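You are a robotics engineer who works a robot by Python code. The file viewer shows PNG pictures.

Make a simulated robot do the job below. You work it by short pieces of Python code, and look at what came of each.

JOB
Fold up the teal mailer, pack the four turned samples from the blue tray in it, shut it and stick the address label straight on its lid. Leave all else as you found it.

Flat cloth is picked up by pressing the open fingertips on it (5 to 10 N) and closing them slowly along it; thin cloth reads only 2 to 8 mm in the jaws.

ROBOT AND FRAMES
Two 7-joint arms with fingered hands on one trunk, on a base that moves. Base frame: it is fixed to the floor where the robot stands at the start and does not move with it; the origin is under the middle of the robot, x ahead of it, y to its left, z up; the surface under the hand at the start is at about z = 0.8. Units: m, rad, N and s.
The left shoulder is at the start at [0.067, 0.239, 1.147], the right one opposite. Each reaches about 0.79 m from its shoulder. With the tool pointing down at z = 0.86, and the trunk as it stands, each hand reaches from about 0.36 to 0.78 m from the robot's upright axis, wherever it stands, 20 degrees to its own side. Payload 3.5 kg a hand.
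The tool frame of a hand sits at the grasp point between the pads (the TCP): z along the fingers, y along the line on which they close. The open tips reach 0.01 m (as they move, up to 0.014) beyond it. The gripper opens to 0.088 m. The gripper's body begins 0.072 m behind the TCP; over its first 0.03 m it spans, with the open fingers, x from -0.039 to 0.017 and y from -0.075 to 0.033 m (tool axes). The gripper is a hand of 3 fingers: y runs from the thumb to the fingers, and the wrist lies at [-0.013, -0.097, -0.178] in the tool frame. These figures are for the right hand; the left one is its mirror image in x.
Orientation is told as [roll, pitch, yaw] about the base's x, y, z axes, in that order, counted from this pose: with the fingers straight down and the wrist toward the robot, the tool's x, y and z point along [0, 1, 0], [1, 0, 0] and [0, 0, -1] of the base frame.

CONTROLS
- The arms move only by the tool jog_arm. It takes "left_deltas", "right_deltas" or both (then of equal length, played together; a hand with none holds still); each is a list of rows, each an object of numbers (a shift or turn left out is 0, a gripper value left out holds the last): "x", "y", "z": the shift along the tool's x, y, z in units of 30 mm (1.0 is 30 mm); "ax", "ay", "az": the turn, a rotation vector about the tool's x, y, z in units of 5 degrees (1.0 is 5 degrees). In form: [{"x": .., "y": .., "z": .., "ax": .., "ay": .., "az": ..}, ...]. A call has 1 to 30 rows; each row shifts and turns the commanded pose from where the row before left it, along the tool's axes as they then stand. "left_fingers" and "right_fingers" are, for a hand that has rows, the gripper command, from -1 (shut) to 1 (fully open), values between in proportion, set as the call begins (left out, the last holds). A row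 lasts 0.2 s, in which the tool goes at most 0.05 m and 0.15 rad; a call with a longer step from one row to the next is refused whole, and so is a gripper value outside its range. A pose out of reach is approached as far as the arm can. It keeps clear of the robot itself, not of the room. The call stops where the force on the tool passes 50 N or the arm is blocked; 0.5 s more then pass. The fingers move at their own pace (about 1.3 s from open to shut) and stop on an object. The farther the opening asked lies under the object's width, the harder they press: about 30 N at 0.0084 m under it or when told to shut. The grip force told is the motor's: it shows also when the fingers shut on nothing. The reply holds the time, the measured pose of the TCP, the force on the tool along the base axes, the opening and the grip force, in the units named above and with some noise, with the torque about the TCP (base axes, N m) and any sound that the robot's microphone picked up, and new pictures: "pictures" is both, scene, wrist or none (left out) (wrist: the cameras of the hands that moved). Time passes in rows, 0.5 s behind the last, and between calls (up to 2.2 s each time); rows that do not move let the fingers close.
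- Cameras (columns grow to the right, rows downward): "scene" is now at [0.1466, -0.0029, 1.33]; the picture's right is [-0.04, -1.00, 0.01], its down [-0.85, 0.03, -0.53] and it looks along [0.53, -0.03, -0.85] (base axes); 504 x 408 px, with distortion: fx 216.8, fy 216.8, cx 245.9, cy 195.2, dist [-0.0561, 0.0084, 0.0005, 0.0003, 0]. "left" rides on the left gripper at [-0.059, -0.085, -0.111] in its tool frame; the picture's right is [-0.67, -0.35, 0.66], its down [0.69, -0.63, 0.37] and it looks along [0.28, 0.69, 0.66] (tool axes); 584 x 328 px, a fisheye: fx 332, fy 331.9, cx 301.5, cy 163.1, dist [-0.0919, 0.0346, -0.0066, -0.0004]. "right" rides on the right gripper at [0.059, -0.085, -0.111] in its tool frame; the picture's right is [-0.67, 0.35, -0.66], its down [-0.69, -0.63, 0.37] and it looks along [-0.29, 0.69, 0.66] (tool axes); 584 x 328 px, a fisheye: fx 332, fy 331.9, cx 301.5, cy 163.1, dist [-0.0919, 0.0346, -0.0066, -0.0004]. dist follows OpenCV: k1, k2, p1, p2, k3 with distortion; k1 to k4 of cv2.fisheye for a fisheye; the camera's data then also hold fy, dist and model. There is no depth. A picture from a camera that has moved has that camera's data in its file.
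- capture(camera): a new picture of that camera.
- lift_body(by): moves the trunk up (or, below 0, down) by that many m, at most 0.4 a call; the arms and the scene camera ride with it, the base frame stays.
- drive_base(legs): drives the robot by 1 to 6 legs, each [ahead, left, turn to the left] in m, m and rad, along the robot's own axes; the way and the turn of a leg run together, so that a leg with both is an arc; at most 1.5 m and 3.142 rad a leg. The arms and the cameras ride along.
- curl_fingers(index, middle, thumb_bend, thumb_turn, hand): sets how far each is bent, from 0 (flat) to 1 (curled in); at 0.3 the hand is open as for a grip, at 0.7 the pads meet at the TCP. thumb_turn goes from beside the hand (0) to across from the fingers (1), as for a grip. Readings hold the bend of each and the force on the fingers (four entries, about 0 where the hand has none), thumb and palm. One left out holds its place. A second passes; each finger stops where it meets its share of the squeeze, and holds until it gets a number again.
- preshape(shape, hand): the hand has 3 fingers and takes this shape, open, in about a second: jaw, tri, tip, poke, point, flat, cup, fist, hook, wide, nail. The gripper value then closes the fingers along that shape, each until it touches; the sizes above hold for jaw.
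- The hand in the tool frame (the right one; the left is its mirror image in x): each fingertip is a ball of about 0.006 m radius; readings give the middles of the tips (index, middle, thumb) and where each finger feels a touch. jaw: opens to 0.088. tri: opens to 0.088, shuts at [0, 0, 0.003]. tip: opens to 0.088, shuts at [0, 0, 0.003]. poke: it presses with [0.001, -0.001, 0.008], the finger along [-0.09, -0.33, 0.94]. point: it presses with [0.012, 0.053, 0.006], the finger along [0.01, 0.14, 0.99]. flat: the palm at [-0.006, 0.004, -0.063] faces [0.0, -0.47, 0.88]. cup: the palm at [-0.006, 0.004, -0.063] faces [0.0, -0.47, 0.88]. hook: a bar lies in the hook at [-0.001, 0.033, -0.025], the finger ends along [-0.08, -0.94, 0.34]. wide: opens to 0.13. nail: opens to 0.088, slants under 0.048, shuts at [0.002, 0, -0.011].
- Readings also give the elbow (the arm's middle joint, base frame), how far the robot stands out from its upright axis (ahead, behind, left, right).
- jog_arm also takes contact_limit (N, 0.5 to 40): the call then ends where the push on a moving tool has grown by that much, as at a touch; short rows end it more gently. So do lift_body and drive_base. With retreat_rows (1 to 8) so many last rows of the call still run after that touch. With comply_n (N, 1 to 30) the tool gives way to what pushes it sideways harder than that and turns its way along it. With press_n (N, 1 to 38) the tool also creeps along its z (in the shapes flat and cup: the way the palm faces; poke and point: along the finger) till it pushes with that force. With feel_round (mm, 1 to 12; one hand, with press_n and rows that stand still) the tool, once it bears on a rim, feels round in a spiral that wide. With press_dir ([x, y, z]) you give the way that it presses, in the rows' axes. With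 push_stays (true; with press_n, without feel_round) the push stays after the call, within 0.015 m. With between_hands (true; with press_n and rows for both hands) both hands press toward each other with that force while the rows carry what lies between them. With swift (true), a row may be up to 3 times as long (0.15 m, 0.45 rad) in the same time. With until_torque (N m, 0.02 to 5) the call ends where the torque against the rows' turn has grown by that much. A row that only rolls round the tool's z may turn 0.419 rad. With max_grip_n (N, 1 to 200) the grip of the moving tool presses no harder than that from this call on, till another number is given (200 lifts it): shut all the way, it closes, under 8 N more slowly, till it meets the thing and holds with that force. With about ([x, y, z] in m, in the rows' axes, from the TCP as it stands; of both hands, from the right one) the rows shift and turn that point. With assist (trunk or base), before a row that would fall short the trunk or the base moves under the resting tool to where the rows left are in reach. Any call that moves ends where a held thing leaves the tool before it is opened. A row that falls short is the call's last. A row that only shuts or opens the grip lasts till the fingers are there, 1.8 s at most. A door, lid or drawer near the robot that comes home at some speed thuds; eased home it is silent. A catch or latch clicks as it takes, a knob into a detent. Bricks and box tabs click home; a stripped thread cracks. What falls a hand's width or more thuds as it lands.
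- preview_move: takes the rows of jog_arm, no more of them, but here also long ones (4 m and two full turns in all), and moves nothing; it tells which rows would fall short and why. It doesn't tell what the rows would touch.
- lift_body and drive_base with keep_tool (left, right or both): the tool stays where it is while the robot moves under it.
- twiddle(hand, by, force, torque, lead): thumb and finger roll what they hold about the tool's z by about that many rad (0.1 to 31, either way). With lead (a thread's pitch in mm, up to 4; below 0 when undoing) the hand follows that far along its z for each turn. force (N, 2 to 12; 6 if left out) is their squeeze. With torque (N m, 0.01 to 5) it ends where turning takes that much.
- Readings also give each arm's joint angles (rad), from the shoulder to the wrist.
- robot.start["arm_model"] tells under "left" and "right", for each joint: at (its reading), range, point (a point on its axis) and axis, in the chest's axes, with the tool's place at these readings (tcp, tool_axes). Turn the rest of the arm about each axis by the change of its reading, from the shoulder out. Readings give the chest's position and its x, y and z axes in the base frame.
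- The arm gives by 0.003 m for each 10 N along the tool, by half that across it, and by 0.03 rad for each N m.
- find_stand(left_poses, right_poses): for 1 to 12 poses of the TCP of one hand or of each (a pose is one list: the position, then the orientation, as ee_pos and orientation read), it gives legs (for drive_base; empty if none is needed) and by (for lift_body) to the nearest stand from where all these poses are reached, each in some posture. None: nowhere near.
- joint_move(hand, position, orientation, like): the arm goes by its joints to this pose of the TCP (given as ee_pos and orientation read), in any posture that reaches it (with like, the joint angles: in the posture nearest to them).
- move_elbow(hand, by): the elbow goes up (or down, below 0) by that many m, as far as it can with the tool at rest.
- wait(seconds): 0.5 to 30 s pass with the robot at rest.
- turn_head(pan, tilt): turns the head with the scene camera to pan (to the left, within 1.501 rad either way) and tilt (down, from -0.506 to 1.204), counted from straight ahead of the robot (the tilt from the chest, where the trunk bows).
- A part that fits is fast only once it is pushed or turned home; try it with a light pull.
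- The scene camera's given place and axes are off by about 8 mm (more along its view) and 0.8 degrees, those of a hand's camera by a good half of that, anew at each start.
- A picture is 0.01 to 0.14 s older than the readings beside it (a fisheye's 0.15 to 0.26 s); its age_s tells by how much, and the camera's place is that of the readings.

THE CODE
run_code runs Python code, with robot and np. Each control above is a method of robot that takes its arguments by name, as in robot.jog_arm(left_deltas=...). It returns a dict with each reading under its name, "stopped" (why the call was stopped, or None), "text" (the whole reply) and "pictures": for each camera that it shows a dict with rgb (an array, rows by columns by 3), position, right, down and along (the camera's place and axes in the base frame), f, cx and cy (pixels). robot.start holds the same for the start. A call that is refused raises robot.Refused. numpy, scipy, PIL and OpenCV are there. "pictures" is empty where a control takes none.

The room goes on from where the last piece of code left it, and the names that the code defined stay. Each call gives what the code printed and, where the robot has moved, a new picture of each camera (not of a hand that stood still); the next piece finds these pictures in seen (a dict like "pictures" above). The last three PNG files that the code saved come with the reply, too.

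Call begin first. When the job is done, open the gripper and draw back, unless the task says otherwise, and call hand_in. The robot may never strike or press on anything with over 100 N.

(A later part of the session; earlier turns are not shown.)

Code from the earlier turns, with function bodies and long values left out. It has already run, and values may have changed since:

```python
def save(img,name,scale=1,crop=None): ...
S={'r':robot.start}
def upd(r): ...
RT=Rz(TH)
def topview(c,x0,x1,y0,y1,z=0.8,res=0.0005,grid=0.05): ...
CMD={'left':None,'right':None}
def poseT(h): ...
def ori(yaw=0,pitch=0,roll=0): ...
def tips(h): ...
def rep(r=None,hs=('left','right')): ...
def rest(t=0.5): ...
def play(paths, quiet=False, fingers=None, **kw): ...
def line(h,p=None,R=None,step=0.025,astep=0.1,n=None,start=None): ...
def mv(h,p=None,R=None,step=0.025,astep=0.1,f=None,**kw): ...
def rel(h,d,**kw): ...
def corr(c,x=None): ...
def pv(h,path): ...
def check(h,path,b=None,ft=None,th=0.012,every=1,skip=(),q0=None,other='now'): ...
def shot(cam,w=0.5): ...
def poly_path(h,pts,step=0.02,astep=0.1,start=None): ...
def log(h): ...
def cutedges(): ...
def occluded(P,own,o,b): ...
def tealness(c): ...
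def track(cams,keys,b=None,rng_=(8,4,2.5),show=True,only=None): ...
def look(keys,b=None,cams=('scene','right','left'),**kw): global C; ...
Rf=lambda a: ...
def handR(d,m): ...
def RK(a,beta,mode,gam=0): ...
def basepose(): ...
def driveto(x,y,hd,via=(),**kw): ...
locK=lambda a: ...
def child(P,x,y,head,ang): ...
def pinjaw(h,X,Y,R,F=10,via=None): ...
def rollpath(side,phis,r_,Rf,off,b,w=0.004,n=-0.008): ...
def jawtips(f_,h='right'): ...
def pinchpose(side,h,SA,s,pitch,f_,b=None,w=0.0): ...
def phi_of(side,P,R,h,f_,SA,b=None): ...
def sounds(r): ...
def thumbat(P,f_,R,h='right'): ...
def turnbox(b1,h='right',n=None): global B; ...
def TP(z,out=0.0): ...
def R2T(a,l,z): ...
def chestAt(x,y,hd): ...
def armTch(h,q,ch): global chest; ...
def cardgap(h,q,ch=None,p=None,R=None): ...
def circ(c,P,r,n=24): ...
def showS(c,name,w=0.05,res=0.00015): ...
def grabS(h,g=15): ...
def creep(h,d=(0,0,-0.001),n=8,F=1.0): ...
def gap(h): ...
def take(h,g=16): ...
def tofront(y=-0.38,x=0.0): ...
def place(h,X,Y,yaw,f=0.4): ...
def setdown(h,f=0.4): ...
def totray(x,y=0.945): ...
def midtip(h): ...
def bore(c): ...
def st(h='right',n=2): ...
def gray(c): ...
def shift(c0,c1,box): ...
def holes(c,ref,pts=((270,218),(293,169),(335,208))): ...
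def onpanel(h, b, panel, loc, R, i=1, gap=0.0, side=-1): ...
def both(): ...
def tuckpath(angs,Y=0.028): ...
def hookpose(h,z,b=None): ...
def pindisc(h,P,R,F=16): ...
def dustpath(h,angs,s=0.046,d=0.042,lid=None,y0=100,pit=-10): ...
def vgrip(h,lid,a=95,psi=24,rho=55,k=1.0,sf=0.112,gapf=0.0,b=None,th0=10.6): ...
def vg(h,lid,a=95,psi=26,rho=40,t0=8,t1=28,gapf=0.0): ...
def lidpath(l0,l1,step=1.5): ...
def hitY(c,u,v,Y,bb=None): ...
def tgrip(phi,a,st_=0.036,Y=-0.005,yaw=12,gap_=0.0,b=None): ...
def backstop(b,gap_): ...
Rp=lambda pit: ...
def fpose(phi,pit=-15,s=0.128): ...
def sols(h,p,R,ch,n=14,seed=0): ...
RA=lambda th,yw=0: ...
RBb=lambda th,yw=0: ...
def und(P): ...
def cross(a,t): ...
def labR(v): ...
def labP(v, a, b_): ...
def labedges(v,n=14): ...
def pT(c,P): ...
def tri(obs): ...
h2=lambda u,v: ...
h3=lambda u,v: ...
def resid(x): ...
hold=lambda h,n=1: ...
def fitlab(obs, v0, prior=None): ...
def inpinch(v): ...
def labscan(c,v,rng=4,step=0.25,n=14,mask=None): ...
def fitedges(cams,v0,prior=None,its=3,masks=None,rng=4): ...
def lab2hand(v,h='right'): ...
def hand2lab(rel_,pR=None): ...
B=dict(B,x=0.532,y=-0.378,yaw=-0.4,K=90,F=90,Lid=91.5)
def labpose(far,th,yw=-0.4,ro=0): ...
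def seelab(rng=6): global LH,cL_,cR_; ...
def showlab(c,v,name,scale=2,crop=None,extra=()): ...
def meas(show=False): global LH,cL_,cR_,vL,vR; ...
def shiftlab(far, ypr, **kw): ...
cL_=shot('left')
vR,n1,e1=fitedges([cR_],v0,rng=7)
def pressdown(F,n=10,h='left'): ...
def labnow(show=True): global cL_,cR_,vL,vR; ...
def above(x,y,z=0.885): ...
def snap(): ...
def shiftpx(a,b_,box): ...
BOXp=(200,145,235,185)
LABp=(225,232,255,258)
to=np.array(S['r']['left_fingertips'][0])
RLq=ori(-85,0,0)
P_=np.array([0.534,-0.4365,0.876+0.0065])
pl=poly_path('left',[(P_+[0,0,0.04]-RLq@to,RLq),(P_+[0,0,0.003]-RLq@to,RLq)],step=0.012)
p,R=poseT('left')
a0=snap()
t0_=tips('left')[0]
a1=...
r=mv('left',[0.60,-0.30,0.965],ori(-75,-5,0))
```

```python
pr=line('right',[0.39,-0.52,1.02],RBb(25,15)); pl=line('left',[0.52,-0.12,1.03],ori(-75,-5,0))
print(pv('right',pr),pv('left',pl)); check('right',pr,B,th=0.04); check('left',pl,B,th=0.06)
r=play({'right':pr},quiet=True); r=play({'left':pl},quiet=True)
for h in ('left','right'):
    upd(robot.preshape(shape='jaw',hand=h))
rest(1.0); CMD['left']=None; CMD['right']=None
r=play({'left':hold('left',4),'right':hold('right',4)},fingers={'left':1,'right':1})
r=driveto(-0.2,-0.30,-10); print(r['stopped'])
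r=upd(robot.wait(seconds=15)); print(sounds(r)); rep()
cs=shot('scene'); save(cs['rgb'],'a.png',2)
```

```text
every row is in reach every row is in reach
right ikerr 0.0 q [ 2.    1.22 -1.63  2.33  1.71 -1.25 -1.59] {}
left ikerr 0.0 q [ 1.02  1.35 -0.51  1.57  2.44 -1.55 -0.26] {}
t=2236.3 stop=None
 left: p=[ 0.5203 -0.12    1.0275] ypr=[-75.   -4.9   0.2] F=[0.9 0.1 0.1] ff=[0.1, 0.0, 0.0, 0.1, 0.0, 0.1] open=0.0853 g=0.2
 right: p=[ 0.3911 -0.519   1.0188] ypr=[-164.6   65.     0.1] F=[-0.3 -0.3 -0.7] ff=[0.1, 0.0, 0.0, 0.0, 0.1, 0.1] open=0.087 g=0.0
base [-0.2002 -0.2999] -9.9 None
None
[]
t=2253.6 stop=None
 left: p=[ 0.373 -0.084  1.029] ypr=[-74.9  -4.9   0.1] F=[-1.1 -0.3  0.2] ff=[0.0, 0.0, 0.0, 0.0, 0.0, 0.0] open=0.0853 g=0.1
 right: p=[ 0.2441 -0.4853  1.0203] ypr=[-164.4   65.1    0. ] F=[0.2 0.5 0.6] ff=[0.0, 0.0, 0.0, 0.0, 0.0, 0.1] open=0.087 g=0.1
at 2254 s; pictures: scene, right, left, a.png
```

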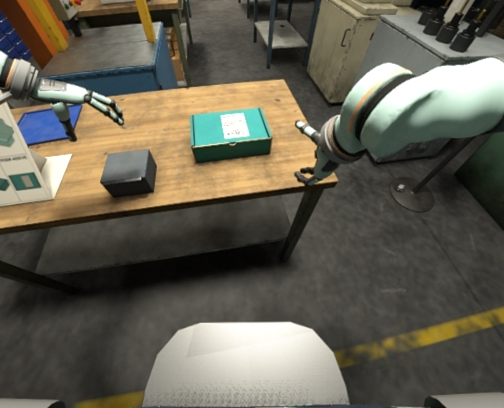

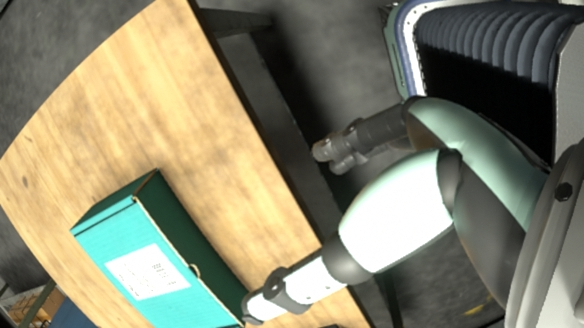

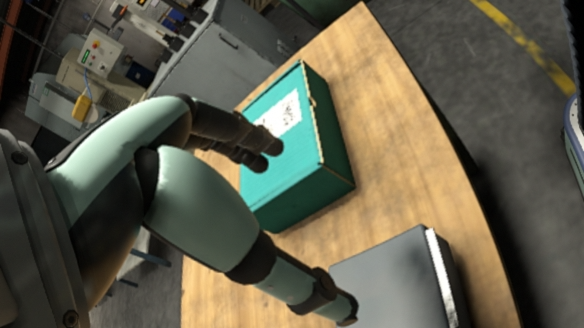

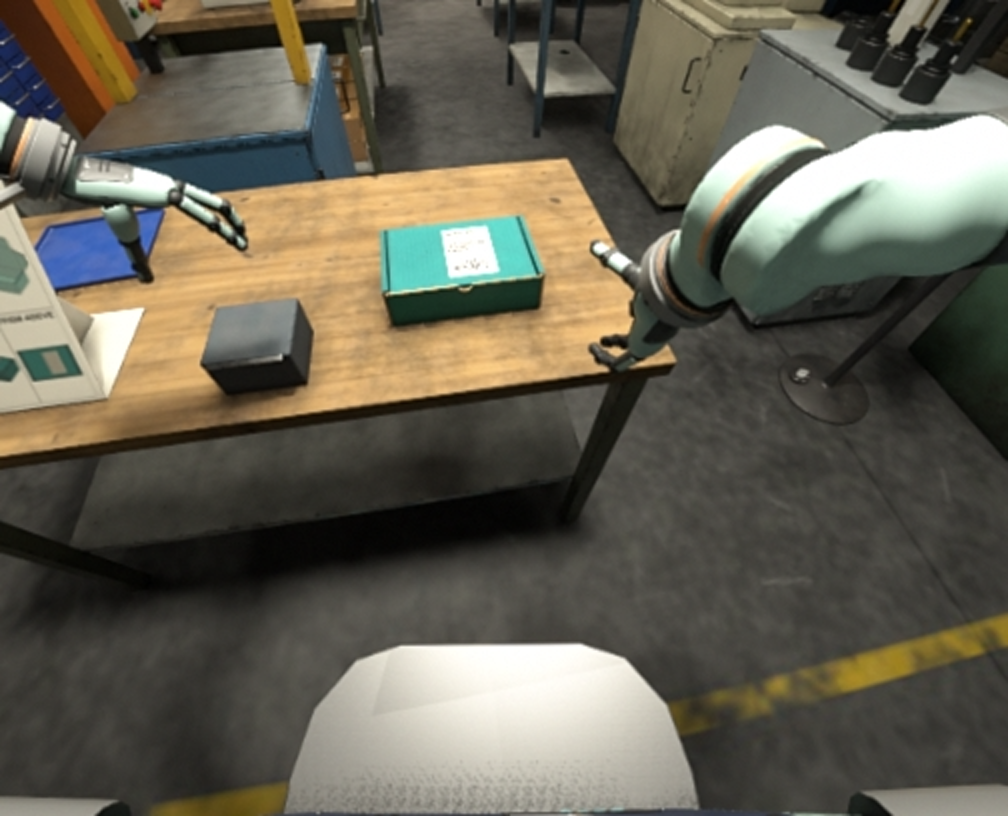

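```python
r=upd(robot.turn_head(pan=0.55,tilt=0.7))
cs=shot('scene'); save(cs['rgb'],'a.png',2)
save(topview(corr(cs),0.28,0.98,-0.70,0.70,z=0.802,res=0.0012,grid=0.1),'b.png')
r=upd(robot.turn_head(pan=0.0,tilt=0.8))
```

```text
at 2257 s; pictures: scene, a.png, b.png
```

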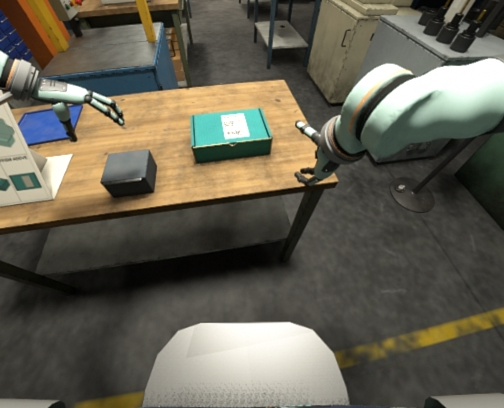

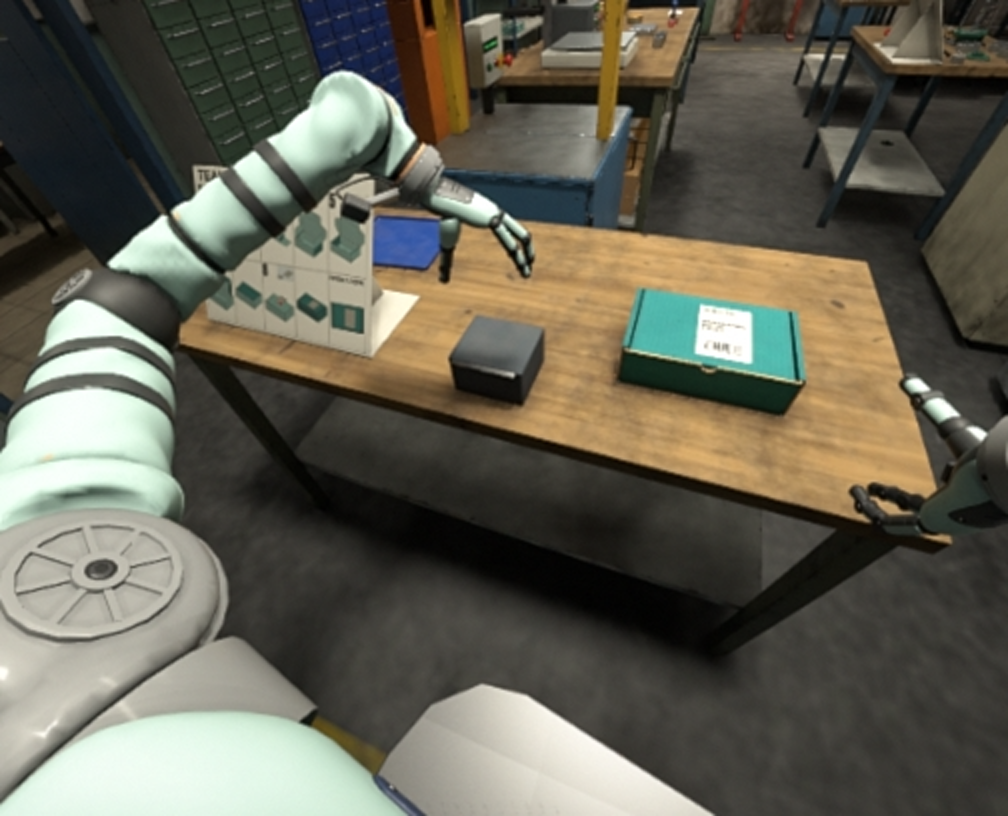

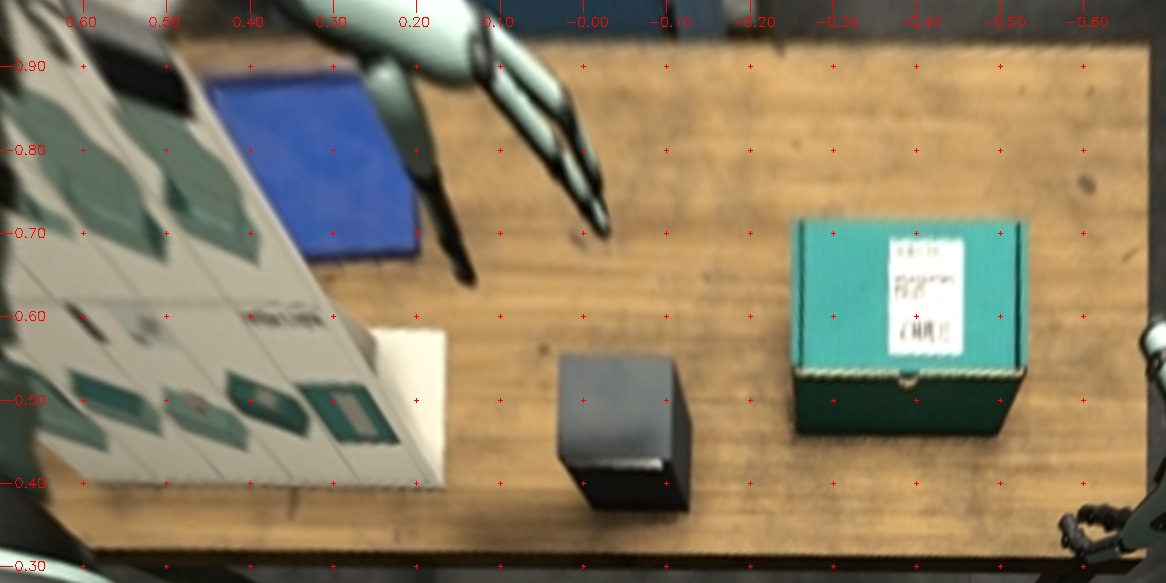

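Request:
hand_in()

```text
Handed in.
```

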